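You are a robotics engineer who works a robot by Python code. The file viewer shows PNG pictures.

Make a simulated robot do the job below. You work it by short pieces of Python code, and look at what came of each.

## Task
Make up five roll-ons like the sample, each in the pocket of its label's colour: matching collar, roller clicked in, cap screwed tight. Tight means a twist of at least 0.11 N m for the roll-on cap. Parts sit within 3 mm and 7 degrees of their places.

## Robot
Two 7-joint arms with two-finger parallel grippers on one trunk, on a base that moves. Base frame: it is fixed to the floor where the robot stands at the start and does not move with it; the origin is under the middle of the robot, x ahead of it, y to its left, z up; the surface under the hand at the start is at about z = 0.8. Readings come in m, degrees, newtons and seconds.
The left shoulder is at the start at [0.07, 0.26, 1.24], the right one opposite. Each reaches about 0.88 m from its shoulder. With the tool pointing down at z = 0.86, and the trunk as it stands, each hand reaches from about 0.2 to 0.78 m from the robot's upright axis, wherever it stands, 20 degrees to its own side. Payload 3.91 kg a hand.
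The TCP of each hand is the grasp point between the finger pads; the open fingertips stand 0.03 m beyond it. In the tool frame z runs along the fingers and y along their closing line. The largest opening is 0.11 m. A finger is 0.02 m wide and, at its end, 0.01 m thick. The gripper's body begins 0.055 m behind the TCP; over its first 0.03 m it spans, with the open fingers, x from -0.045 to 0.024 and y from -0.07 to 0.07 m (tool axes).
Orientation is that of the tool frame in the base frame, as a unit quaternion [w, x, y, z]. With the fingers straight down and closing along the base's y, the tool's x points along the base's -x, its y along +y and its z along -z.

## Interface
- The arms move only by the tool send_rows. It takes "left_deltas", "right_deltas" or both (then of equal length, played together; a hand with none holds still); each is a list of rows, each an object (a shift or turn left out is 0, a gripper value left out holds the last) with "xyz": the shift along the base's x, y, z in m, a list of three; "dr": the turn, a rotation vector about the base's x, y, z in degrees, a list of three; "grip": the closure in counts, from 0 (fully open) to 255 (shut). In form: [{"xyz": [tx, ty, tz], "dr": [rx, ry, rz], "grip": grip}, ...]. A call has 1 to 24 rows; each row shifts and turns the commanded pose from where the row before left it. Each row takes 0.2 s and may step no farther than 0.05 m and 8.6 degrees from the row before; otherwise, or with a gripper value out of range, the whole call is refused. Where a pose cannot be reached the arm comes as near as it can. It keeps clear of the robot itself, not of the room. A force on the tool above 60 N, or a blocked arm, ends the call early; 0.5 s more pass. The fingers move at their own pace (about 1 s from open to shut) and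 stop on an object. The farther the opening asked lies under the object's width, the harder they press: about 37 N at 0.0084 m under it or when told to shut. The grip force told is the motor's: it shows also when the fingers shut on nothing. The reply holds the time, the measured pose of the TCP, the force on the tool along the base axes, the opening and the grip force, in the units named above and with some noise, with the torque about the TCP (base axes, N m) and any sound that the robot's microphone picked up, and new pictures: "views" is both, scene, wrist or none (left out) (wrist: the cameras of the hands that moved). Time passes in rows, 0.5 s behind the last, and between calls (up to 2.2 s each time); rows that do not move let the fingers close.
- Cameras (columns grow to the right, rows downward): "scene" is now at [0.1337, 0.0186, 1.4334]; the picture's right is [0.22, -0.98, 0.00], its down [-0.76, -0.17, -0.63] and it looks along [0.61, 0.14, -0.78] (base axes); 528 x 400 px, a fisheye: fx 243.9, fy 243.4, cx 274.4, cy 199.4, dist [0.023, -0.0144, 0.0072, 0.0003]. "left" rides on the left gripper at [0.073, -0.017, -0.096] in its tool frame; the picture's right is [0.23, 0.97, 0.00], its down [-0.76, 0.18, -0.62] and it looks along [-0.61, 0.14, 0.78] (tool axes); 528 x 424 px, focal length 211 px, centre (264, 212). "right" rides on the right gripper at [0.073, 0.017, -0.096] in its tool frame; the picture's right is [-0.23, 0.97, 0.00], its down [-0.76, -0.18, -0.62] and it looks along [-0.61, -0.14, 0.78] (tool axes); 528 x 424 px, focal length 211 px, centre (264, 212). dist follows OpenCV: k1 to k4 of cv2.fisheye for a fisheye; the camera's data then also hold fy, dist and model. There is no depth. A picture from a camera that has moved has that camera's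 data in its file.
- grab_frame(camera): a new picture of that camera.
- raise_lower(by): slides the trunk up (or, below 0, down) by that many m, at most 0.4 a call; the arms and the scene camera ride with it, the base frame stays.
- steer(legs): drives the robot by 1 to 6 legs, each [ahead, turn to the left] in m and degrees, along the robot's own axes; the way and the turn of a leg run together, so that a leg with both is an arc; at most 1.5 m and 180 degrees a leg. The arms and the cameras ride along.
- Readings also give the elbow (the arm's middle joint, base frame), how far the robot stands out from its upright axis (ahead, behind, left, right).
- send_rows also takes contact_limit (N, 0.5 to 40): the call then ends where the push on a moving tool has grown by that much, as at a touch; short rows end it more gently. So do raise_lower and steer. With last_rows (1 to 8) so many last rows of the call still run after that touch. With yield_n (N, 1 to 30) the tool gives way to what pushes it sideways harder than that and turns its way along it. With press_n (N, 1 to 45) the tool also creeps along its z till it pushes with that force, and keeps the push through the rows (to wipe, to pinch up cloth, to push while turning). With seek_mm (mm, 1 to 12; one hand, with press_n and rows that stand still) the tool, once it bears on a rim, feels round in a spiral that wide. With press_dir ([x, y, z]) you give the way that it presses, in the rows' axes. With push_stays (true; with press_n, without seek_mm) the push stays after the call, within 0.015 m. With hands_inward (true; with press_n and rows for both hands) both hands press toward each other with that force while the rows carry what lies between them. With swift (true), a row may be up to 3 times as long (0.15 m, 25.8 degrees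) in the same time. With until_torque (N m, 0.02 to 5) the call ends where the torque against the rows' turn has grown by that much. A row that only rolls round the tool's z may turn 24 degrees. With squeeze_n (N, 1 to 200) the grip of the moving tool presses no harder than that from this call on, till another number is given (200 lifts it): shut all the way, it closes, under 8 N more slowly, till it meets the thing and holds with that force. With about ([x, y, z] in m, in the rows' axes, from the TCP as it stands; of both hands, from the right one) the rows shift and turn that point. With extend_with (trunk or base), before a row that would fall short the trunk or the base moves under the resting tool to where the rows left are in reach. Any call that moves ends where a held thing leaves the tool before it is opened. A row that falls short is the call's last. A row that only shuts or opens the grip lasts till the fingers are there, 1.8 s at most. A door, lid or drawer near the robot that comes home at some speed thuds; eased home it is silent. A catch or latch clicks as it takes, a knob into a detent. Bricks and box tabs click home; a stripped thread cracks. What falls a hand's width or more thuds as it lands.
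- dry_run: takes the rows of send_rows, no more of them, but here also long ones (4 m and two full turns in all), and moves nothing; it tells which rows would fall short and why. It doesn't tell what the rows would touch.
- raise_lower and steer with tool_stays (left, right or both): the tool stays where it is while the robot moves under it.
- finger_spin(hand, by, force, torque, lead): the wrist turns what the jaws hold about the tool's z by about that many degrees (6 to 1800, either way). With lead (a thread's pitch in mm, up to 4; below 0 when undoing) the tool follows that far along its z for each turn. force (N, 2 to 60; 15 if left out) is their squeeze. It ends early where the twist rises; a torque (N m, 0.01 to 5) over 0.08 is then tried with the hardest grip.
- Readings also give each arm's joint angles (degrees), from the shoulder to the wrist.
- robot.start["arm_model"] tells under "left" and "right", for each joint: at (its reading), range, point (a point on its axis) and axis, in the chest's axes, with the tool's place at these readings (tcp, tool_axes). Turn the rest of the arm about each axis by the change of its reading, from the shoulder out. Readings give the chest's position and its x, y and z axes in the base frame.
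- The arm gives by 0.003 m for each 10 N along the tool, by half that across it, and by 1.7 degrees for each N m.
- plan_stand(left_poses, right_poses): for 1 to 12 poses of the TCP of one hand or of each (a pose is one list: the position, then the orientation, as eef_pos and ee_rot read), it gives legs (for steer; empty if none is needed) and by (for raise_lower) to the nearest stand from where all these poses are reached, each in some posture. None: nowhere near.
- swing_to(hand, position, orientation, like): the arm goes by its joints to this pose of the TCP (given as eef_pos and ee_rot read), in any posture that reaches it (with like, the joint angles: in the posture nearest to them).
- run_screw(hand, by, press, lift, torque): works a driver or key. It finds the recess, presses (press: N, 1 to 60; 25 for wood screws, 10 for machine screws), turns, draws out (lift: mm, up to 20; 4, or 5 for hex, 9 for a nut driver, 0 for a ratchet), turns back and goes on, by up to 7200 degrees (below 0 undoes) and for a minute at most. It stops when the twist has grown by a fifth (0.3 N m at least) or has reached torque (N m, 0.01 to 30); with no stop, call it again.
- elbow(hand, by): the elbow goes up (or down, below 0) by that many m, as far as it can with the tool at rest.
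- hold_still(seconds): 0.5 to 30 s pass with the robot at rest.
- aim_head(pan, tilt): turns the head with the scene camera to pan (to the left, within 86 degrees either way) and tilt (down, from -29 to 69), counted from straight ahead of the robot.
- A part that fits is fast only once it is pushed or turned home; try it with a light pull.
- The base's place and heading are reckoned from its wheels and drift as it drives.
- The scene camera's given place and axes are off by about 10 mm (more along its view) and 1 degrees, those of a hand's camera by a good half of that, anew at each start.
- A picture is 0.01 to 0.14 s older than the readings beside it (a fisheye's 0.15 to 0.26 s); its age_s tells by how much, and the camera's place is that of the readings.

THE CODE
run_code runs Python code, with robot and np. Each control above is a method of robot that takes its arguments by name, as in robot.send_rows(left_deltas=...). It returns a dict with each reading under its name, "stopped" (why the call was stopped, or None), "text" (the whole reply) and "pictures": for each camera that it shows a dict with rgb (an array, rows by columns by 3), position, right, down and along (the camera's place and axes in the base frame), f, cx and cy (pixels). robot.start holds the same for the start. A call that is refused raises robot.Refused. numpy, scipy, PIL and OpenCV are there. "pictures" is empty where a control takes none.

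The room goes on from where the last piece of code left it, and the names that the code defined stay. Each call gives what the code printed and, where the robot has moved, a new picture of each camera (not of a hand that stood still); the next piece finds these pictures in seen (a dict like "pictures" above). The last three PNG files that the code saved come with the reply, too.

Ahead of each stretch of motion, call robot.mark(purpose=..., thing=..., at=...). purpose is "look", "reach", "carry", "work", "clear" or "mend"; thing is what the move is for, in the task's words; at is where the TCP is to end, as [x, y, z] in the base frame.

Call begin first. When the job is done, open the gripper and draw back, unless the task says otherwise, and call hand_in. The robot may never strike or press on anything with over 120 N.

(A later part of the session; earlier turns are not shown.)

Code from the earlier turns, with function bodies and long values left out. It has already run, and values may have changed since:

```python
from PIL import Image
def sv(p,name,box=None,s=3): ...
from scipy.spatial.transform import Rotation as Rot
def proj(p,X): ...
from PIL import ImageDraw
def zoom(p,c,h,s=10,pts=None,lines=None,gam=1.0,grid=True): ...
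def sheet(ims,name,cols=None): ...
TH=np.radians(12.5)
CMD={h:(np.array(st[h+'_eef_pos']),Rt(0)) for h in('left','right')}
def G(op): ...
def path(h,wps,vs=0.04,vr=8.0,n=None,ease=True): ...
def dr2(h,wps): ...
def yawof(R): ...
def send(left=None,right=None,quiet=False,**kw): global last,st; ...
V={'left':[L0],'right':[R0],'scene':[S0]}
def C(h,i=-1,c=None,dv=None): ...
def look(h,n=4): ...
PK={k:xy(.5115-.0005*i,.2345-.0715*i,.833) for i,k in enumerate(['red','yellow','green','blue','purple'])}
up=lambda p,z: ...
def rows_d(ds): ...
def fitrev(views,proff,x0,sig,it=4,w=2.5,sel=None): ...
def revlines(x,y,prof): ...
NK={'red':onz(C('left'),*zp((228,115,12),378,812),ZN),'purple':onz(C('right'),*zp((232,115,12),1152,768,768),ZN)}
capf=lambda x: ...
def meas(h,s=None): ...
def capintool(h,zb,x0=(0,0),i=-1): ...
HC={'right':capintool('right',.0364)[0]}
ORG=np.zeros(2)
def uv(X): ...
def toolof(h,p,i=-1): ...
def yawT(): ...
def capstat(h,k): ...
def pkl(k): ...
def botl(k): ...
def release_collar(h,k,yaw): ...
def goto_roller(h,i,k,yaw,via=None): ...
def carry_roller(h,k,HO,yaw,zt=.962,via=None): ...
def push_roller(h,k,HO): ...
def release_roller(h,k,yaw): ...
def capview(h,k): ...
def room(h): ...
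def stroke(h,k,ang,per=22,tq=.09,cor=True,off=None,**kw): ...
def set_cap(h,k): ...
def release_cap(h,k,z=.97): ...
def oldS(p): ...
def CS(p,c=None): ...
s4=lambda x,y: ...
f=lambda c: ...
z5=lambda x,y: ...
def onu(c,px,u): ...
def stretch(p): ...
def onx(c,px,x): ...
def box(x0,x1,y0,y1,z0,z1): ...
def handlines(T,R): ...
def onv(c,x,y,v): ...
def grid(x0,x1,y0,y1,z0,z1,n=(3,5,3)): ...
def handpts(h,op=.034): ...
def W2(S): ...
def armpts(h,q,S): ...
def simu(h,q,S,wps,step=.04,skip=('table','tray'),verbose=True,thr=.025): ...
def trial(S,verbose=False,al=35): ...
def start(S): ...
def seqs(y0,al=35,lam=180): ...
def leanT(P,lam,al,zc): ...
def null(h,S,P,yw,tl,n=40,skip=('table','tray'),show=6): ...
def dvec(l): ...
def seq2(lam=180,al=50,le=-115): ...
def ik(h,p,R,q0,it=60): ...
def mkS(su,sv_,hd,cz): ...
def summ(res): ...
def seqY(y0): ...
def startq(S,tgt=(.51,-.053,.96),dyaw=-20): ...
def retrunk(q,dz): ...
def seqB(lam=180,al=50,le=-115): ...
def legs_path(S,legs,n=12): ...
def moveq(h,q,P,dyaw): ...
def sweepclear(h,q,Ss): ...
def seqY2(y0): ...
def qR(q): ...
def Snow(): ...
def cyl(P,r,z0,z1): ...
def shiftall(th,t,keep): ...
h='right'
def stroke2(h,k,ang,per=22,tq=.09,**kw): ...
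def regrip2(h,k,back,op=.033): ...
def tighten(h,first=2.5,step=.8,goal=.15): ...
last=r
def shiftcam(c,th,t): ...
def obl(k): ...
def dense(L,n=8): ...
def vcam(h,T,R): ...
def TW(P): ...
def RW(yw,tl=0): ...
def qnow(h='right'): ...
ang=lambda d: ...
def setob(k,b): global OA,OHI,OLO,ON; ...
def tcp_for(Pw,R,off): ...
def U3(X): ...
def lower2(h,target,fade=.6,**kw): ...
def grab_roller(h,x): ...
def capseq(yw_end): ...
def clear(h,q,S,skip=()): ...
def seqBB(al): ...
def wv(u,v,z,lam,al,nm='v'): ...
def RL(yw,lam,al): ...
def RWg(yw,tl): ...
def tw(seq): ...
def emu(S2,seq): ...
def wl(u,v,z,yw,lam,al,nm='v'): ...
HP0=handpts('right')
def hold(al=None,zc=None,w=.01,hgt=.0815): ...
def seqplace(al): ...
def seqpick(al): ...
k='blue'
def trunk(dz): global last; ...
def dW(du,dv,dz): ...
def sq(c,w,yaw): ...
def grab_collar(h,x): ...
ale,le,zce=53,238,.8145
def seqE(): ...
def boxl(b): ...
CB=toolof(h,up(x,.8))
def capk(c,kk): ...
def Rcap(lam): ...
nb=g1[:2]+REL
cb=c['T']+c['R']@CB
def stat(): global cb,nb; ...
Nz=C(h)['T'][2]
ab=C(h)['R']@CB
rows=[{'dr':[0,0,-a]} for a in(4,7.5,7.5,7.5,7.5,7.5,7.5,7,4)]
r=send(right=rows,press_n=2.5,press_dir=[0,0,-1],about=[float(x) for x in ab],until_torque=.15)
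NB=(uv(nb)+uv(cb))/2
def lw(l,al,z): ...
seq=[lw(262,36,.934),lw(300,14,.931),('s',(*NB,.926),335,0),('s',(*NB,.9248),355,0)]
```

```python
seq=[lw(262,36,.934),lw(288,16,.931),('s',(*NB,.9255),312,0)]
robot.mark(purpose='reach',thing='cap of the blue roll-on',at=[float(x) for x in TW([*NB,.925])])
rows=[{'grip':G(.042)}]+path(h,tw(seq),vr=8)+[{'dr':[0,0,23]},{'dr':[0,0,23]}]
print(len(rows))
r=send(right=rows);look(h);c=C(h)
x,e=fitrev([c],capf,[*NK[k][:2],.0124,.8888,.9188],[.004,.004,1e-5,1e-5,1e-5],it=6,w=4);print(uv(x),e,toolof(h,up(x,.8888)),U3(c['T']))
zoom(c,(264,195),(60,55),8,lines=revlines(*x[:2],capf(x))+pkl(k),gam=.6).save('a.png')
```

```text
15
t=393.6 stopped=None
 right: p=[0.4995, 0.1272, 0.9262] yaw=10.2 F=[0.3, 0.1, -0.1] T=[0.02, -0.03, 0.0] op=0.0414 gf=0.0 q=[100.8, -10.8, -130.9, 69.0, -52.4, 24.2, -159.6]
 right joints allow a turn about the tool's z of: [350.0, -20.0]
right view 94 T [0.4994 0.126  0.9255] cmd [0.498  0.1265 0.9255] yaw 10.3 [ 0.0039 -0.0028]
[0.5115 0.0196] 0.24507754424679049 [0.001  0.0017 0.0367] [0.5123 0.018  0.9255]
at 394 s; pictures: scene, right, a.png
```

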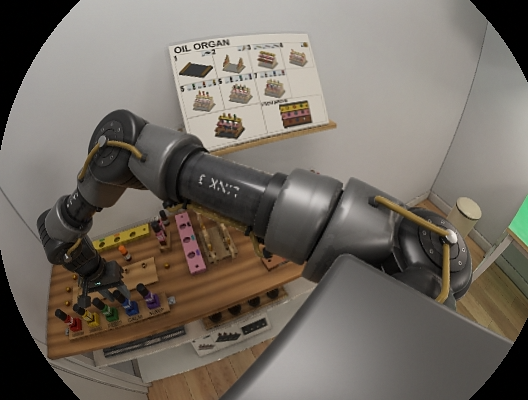

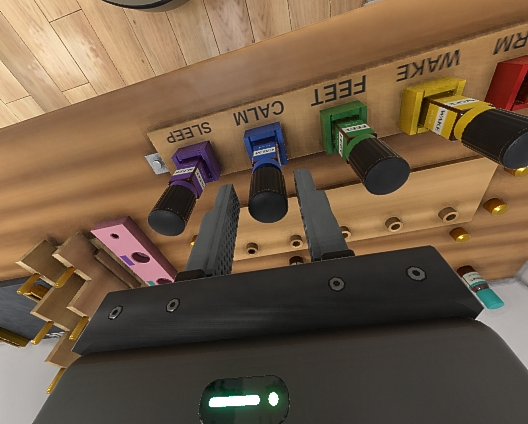

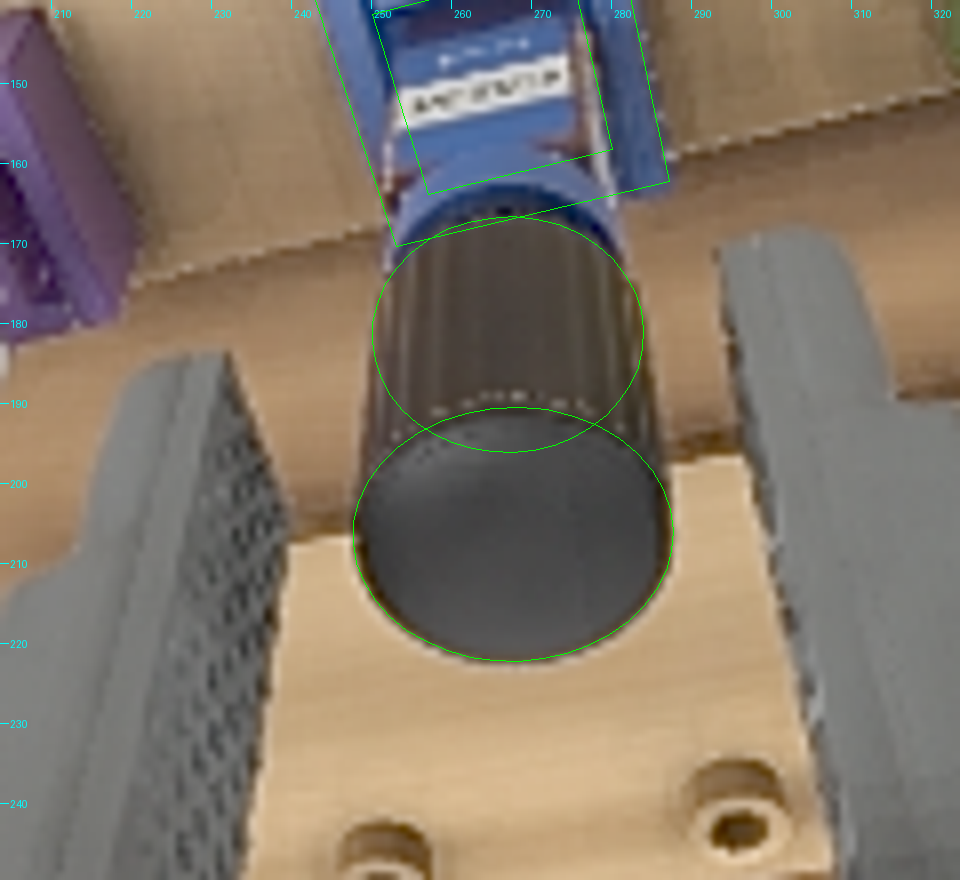

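```python
NK[k]=np.r_[x[:2],NK[k][2]];d=(x[:2]-c['T'][:2])*.7
robot.mark(purpose='work',thing='cap of the blue roll-on',at=[float(v) for v in up(x,.919)])
r=send(right=[{'xyz':[float(d[0]),float(d[1]),-.0005]},{'grip':255}],squeeze_n=20);look(h)
a,e,zz=capintool(h,C(h)['T'][2]-.8888,(0,0));print(a,e,toolof(h,up(x,.8888)));HC[h]=np.array([a[0],0,a[2]]);zz.save('a.png')
```

```text
t=395.1 stopped=None
 right: p=[0.499, 0.1274, 0.9231] yaw=10.2 F=[0.2, 0.2, 0.7] T=[-0.02, 0.02, 0.01] op=0.024 gf=18.1 q=[100.7, -11.1, -131.0, 68.5, -52.5, 24.5, -159.6]
 right joints allow a turn about the tool's z of: [350.0, -20.0]
right view 95 T [0.4987 0.1272 0.9246] cmd [0.4972 0.1275 0.925 ] yaw 10.2 [ 0.0035 -0.004 ]
[ 0.0009 -0.0001  0.0358] 0.3859534578293937 [0.0005 0.0004 0.0358]
at 395 s; pictures: scene, right, a.png
```

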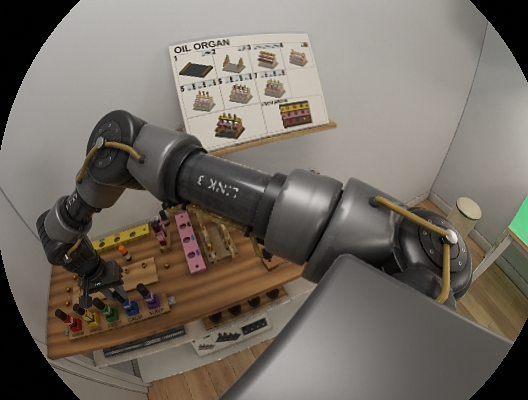

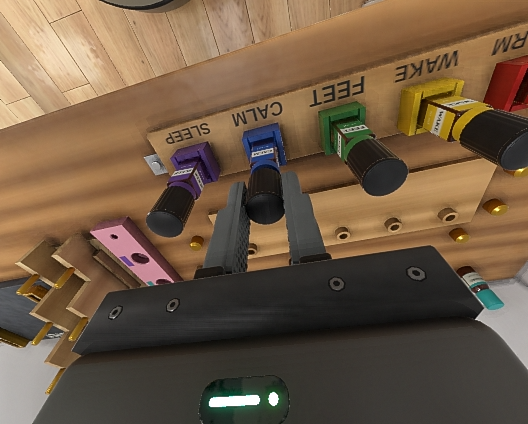

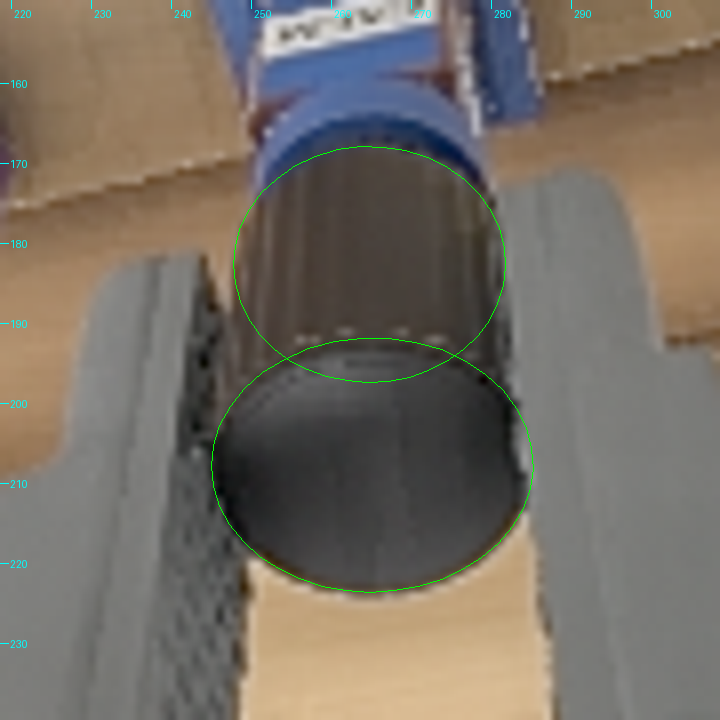

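```python
y0=yawof(meas(h)[1]);r=stroke(h,k,335,cor=False);y1=yawof(meas(h)[1]);TOT=60+(y0-y1)%360;print(TOT)
```

```text
t=398.8 stopped=None
 right: p=[0.4969, 0.1269, 0.9217] yaw=34.8 F=[0.4, -0.9, 1.5] T=[-0.02, 0.03, 0.05] op=0.0237 gf=17.6 q=[83.8, -6.3, -92.7, 55.5, -84.8, -4.0, 153.5]
 right joints allow a turn about the tool's z of: [10.0, -360.0]
right view 96 T [0.4979 0.1269 0.9218] cmd [0.4969 0.1269 0.9217] yaw 34.8 [0.0003 0.0011]
cap bottom 0.8859 [1.1383 0.9616]
a.png 720 960 [(226, 132, 10)]
395.3750703036215
at 399 s; pictures: scene, right, a.png
```

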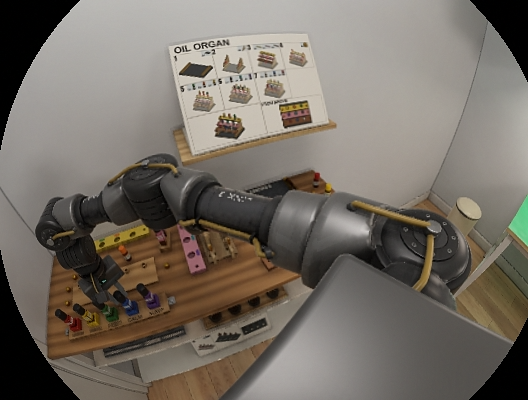

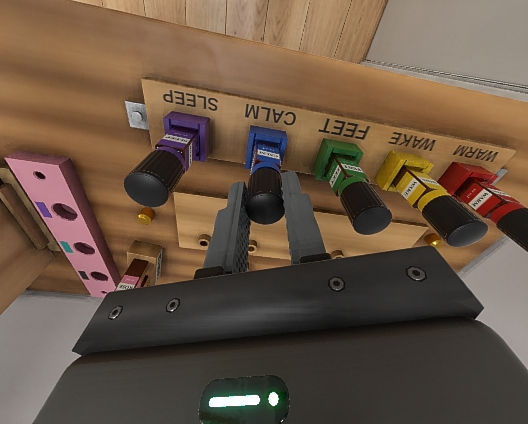

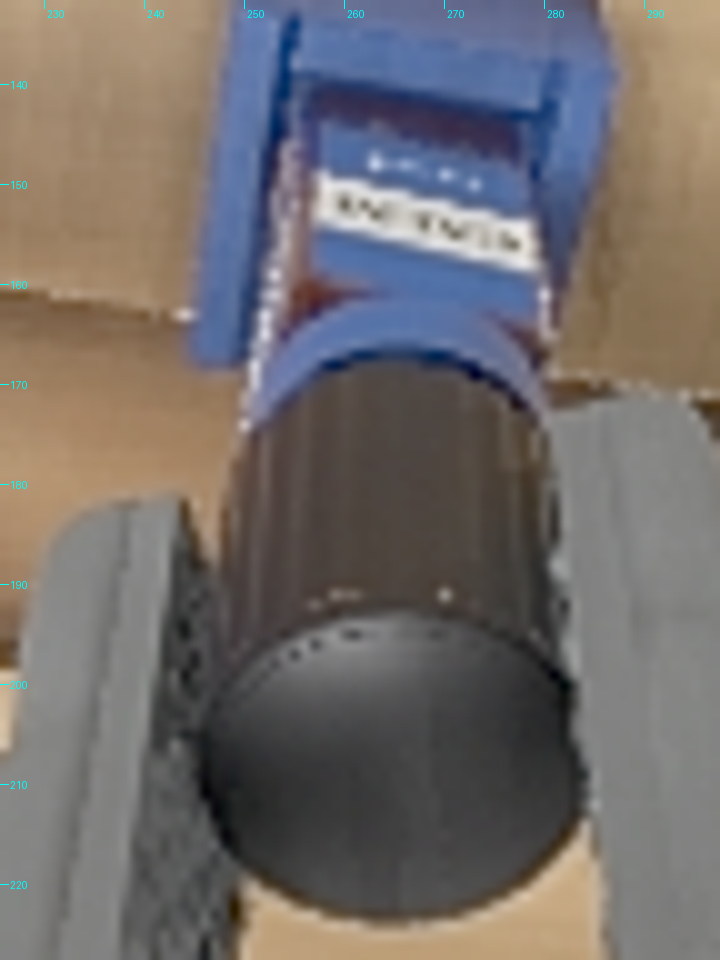

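```python
zz=regrip2(h,k,334);zz.save('a.png');print(last["right joints allow a turn about the tool's z of"])
```

```text
t=403.9 stopped=None
 right: p=[0.4983, 0.1277, 0.9201] yaw=9.2 F=[0.8, -0.3, 0.1] T=[-0.01, -0.02, -0.02] op=0.0241 gf=17.9 q=[100.6, -11.2, -131.3, 68.5, -52.0, 24.3, -158.3]
 left_mean force: [0.05, -0.18, -0.01]
 right_mean force: [-0.01, 0.01, 0.01]
 right joints allow a turn about the tool's z of: [350.0, -20.0]
right view 97 T [0.4988 0.1275 0.9216] cmd [0.4972 0.1272 0.9217] yaw 9.2 [ 0.0053 -0.001 ]
cap in tool [ 0.0008 -0.0001  0.0358] 0.543478716990599 neck [0.0007 0.     0.0283]
[350.0, -20.0]
at 404 s; pictures: scene, right, a.png
```

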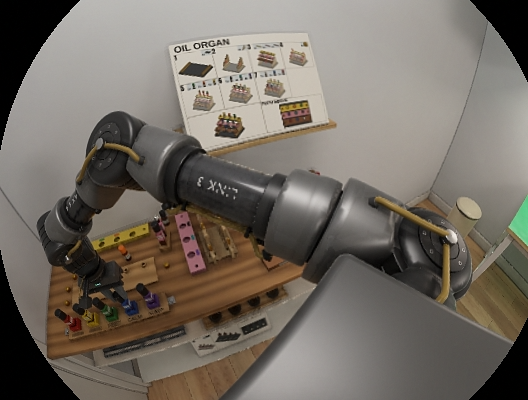

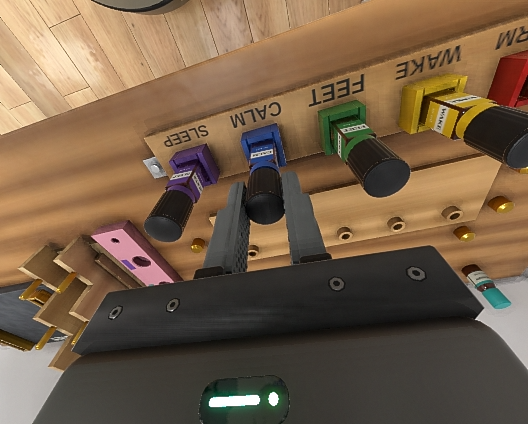

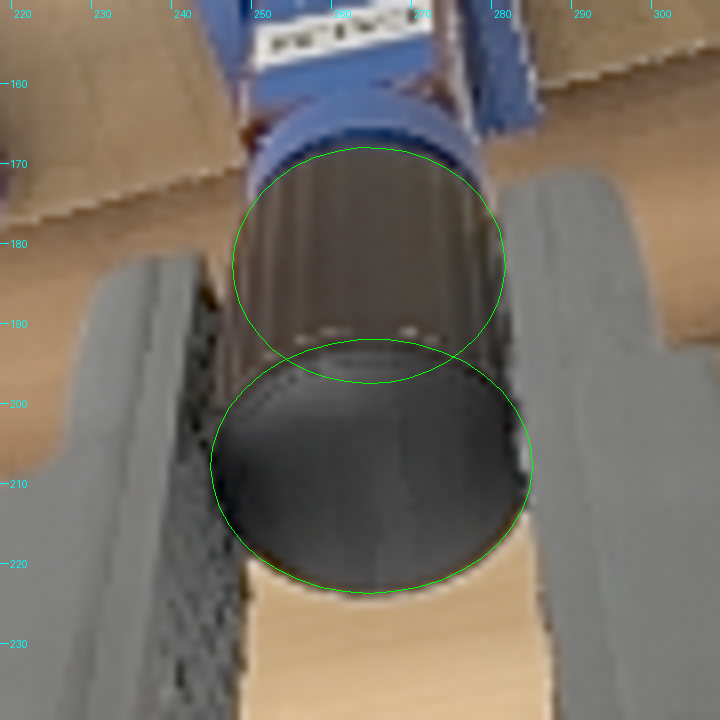

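```python
y0=yawof(meas(h)[1])
r=send(right=[{'dr':[0,0,-22.6]}]*10+[{'dr':[0,0,-7.9]}]*14,press_n=3,until_torque=.13);capstat(h,k)
y1=yawof(meas(h)[1]);TOT+=(y0-y1)%360;print(TOT)
```

```text
t=409.2 stopped=stopped in row 23 (right hand): the torque grew by the amount asked; the commanded pose is now the measured one
 right: p=[0.4998, 0.1276, 0.9196] yaw=49.6 F=[-0.6, -0.5, -0.1] T=[-0.02, 0.06, -0.04] op=0.0241 gf=18.1 q=[83.7, -6.6, -92.9, 54.4, -84.7, -3.6, 137.9]
 right joints allow a turn about the tool's z of: [30.0, -340.0]
 stopped in row 23 (right hand): the torque grew by the amount asked; the commanded pose is now the measured one
right view 98 T [0.4995 0.1273 0.9191] cmd [0.4998 0.1276 0.9196] yaw 49.7 [-0.0045 -0.0024]
cap bottom 0.8833 [-0.4803  0.8257]
a.png 720 960 [(226, 132, 10)]
714.8805430268808
at 409 s; pictures: scene, right, a.png
```

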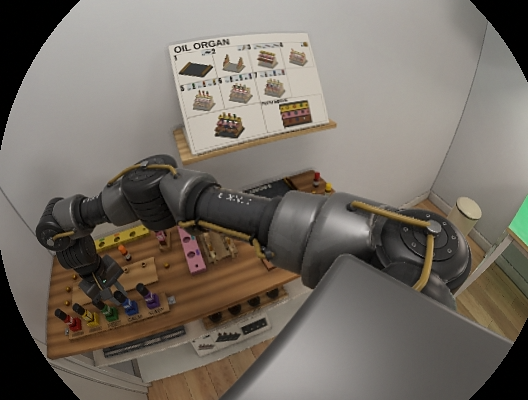

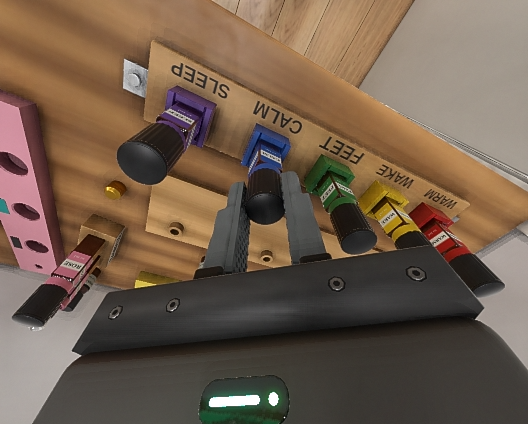

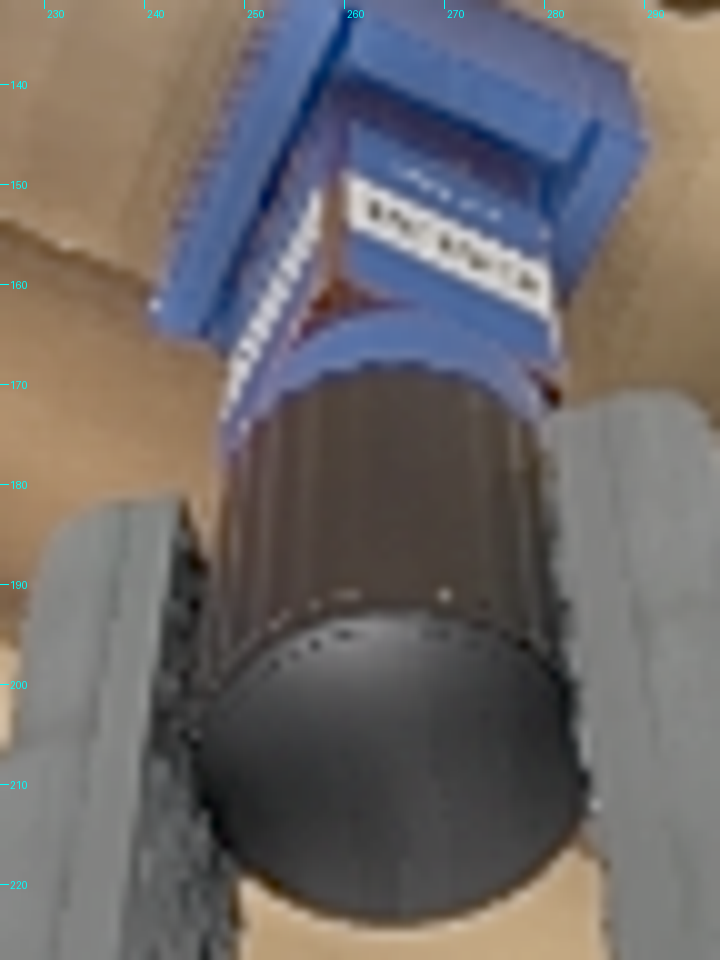

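```python
ok=tighten(h,first=3.6,step=.8,goal=.17);print(ok);capstat(h,k)
```

```text
yaw 46.2 [0.03, 0.05, 0.17] [-1.0, -0.5, 0.0] []
True
right view 99 T [0.4988 0.1279 0.9193] cmd [0.4998 0.1276 0.9196] yaw 46.2 [-0.0051 -0.002 ]
cap bottom 0.8835 [0.273  0.1741]
a.png 720 960 [(226, 132, 10)]
at 410 s; pictures: scene, right, a.png
```

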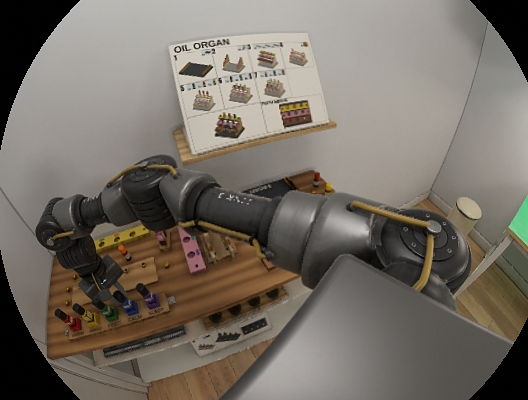

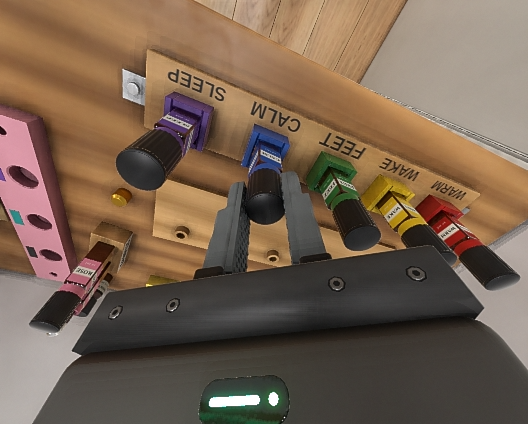

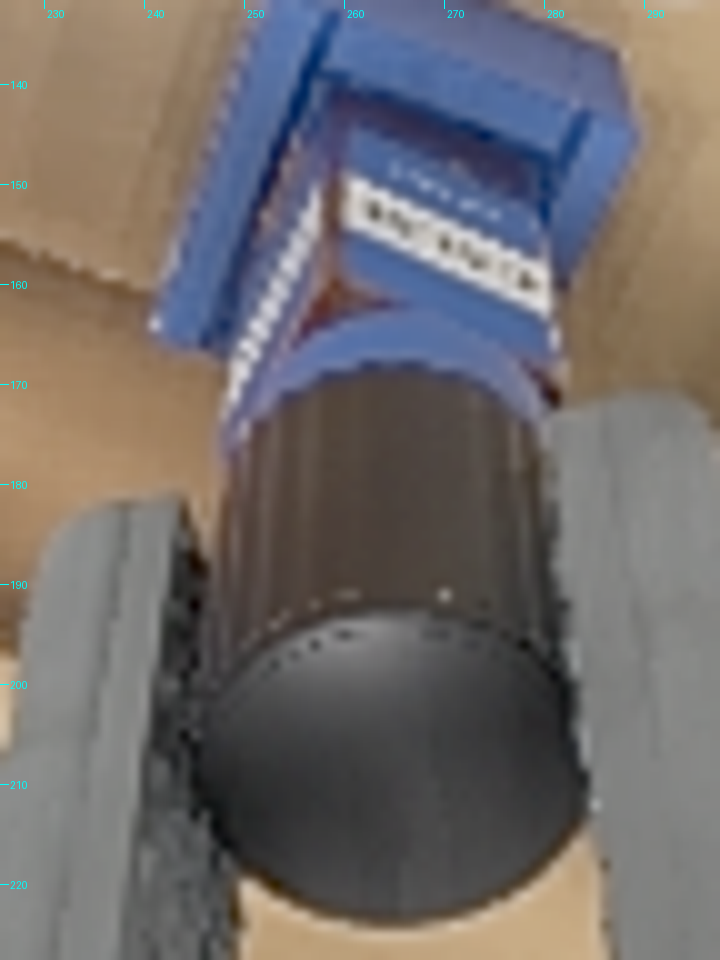

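```python
ok=tighten(h,first=.6,step=.6,goal=.16);print(ok)
```

```text
yaw 45.9 [-0.04, -0.02, 0.18] [-0.2, -0.1, -0.4] []
True
at 411 s; pictures: scene
```

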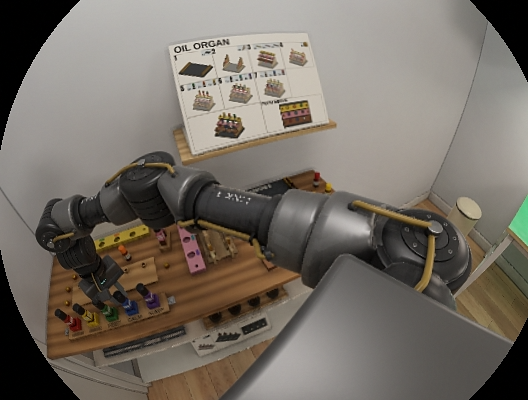

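```python
P0=U3(CMD[h][0]);ywT=yawof(CMD[h][1])-yawT()+2.5
seq=[('up',(P0[0],P0[1],.975),ywT,0),('bk',(P0[0]-.03,P0[1]+.01,1.03),ywT,0)]
q,res=simu(h,qnow(),Snow(),seq,thr=.08);print(dr2(h,tw(seq)))
robot.mark(purpose='clear',thing='cap of the blue roll-on',at=[float(v) for v in TW(seq[-1][1])])
CM=CMD[h];R=Rot.from_euler('z',2.5,degrees=True)*CM[1];CMD[h]=(CM[0],R)
up_=path(h,[(TW(s[1]),R) for s in seq],vs=.033);up_[2]['grip']=G(.08)
rows=[{'dr':[0,0,2.5]},{'grip':G(.04)}]+up_;CMD[h]=CM
send(right=rows);look(h);look('scene')
c=C(h)
for kk in('purple','blue','green','yellow','red'):
    x,e=capk(c,kk);print(kk,(uv(x)-uv(PK[kk]))*1e3,e)
zoom(c,up(NK['green'],.86),(170,70),5,gam=.7).rotate(180).save('a.png')
sv(V['scene'][-1],'b.png',box=(30,160,370,370),s=5)
```

```text
up        [ 93  -6 -99  61 -83   7 146] elb [ 0.48 -0.21  1.27] ro blue:10(hand) ro green:30(hand) ro purple:31(hand)
bk        [ 100   -7 -100   68  -83   14  154] elb [ 0.47 -0.21  1.32] ro green:65(hand) ro blue:65(hand) ro purple:69(hand)
every row is in reach
t=412.6 stopped=None
 right: p=[0.4674, 0.1335, 1.0268] yaw=47.9 F=[0.7, 0.9, -0.5] T=[0.01, 0.01, -0.01] op=0.0801 gf=0.1 q=[104.4, -8.3, -109.0, 70.1, -74.9, 20.8, 157.4]
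 right joints allow a turn about the tool's z of: [20.0, -350.0]
right view 100 T [0.4671 0.1332 1.0277] cmd [0.4684 0.1311 1.03  ] yaw 47.9 [-0.005  -0.0027]
purple [0.222  0.1987] 0.15752843087852003
blue [0.1413 0.3696] 0.1634299830818678
green [-0.1326  0.5733] 0.0944151620228448
yellow [-4.8352 -7.6111] 0.4494873072443606
red [-0.5442  0.863 ] 0.14258625587645685
at 413 s; pictures: scene, right, a.png, b.png
```

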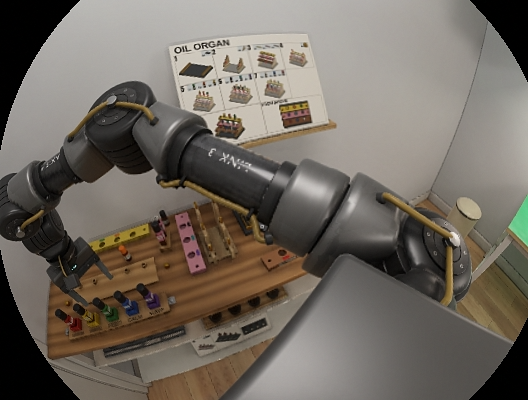

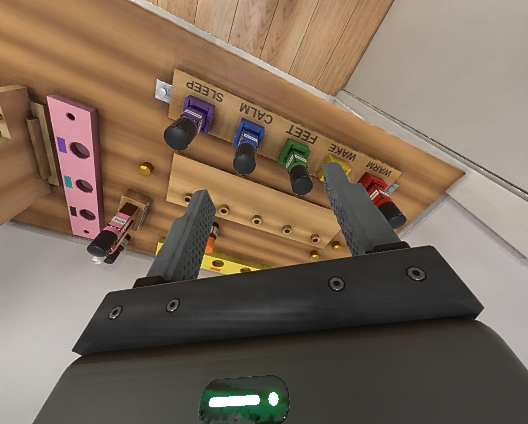

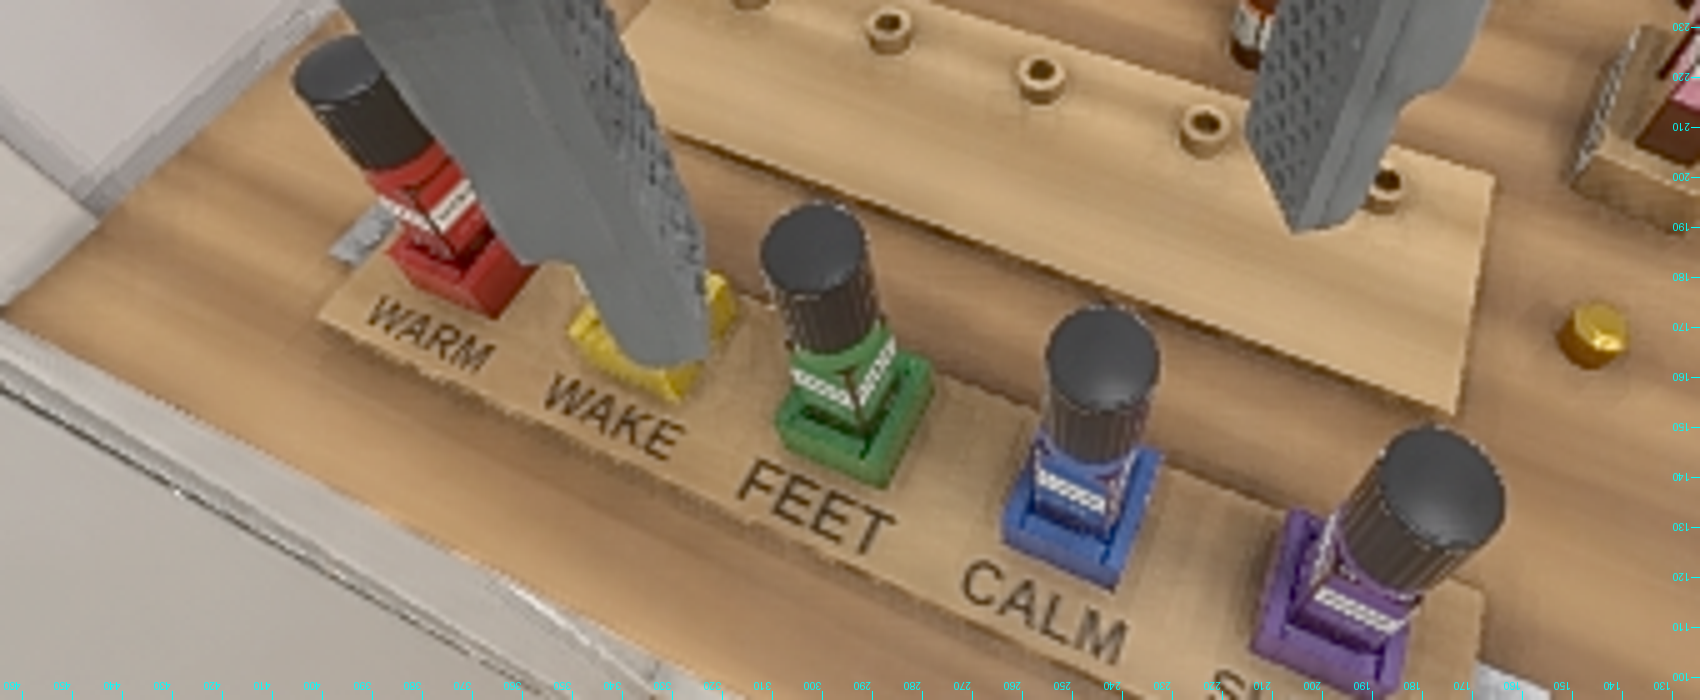

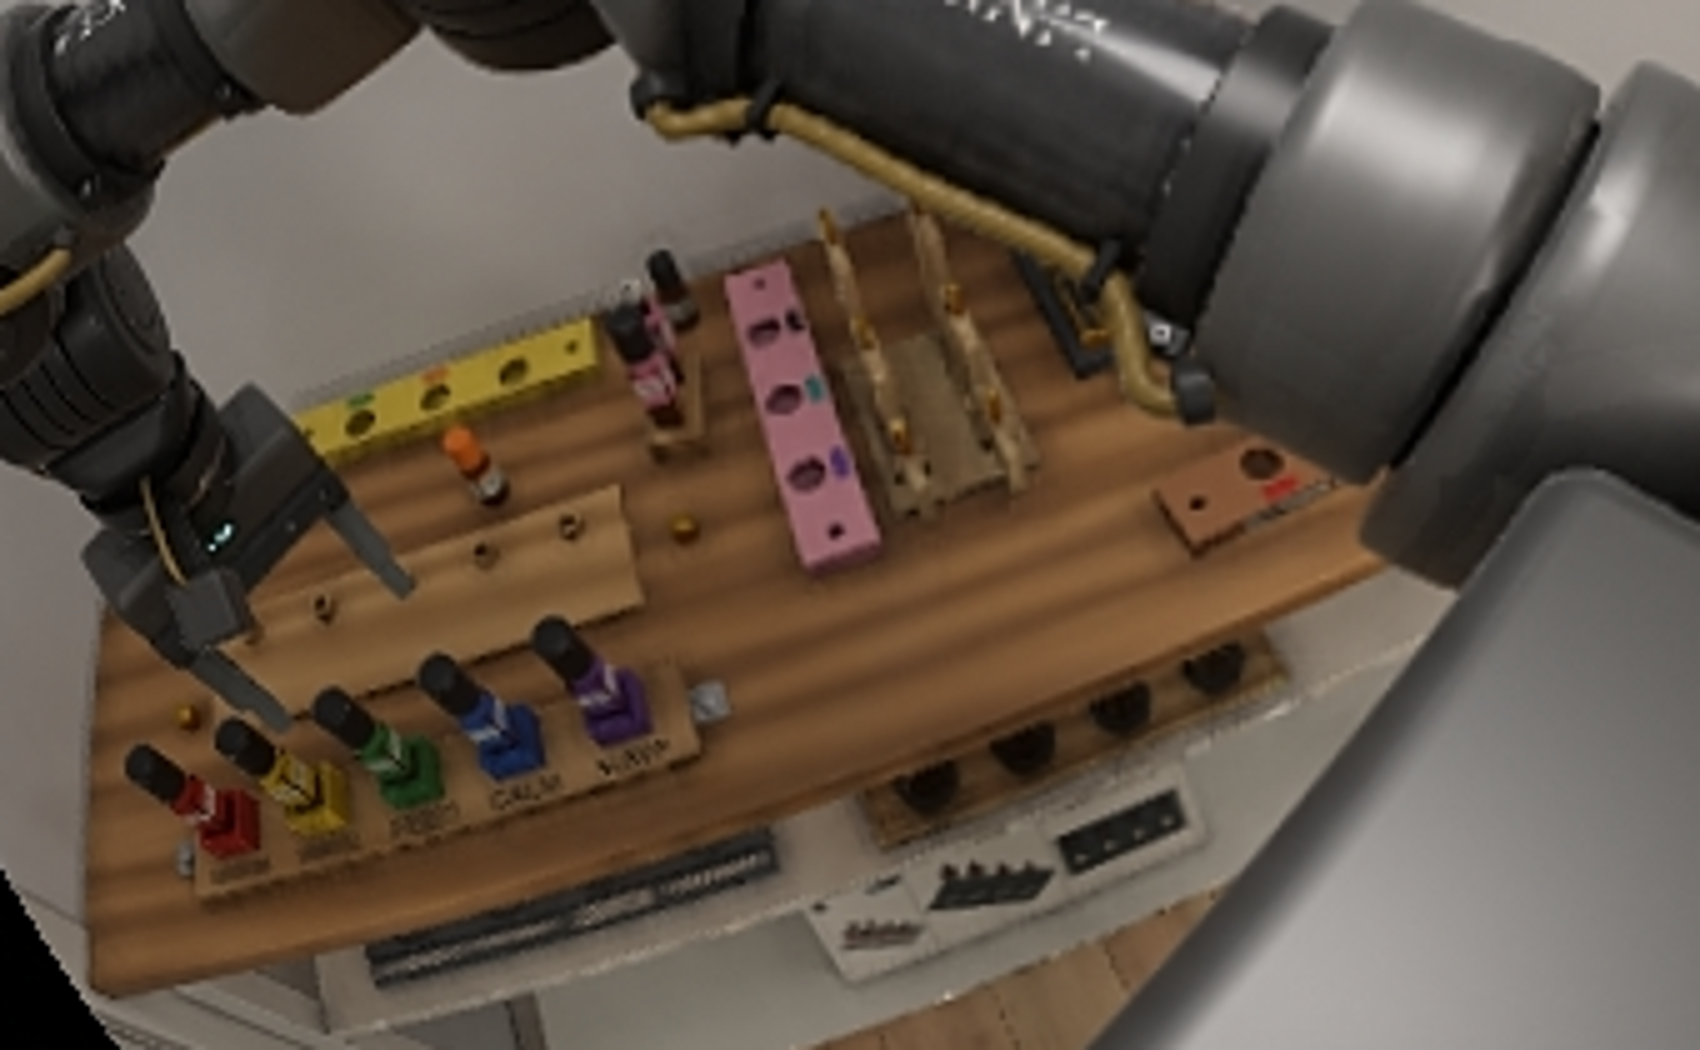

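```python
import cv2
def rect(c,kk,z=.85,half=.03,n=420):
    u0,v0=uv(PK[kk]);g=np.linspace(half,-half,n);U,Vv=np.meshgrid(u0+g,v0+g,indexing='ij')
    P=np.stack([ORG[0]+U*np.cos(TH)-Vv*np.sin(TH),ORG[1]+U*np.sin(TH)+Vv*np.cos(TH),np.full_like(U,z)],-1).reshape(-1,3)
    q=proj(c,P).reshape(n,n,2).astype(np.float32);im=Image.fromarray(cv2.remap(c['rgb'],q[...,0],q[...,1],cv2.INTER_CUBIC));d=ImageDraw.Draw(im)
    for t in range(0,n,70): d.line([0,t,n,t],fill=(0,255,255));
    return im
ims=[rect(C(h,i),kk) for i in(96,100) for kk in('red','yellow','green','blue','purple')]
sheet(ims,'a.png',5)
```

```text
a.png 420 420 [None, None, None, None, None, None, None, None, None, None]
at 413 s; pictures: none, as the robot has not moved
```

View a.png

```text
The path a.png is not an absolute path, it should start with `/`. Maybe you meant /a.png?
```

```python
import os;print(os.getcwd(),os.listdir('.')[:20])
sheet(ims,'r1.png',5)
```

```text
/workdir/runs/start0 ['now.json', '.link', '.new', 'a.png', '.mark', 'c.png', 's.png', '.shown', 'printed.txt', 'pics', 'b.png']
r1.png 420 420 [None, None, None, None, None, None, None, None, None, None]
at 413 s; pictures: none, as the robot has not moved
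```

View /workdir/runs/start0/r1.png

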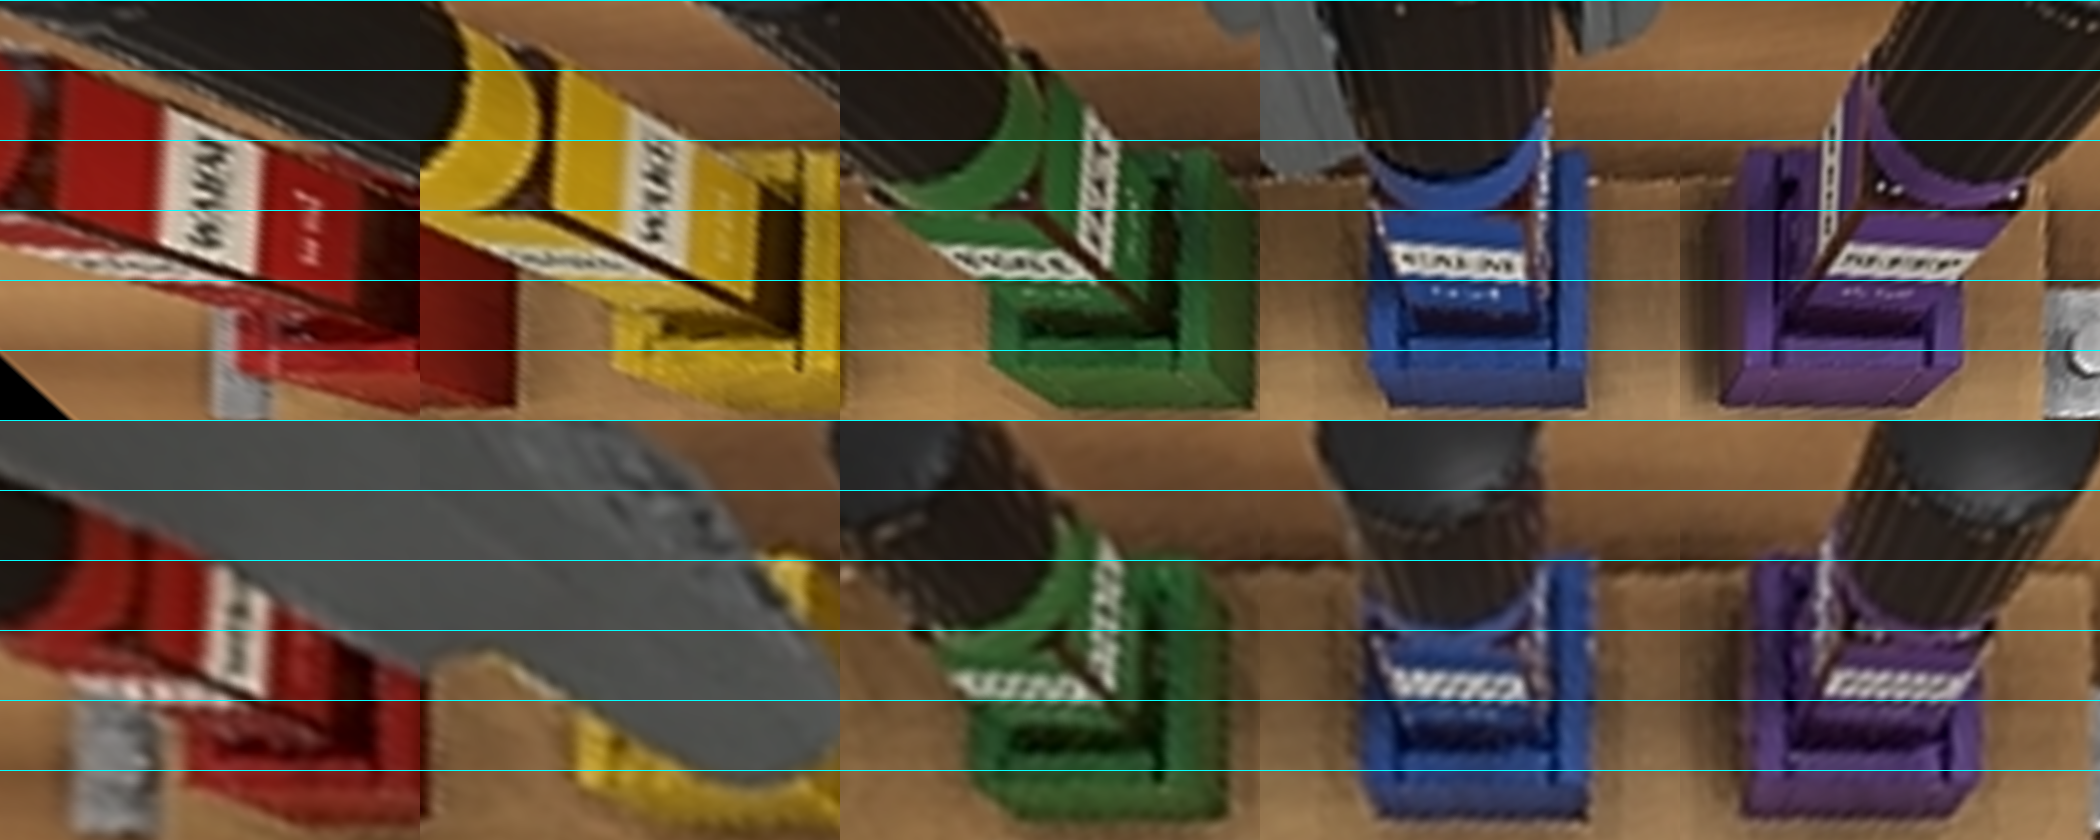

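Request:
hand_in()

```text
Handed in.
```

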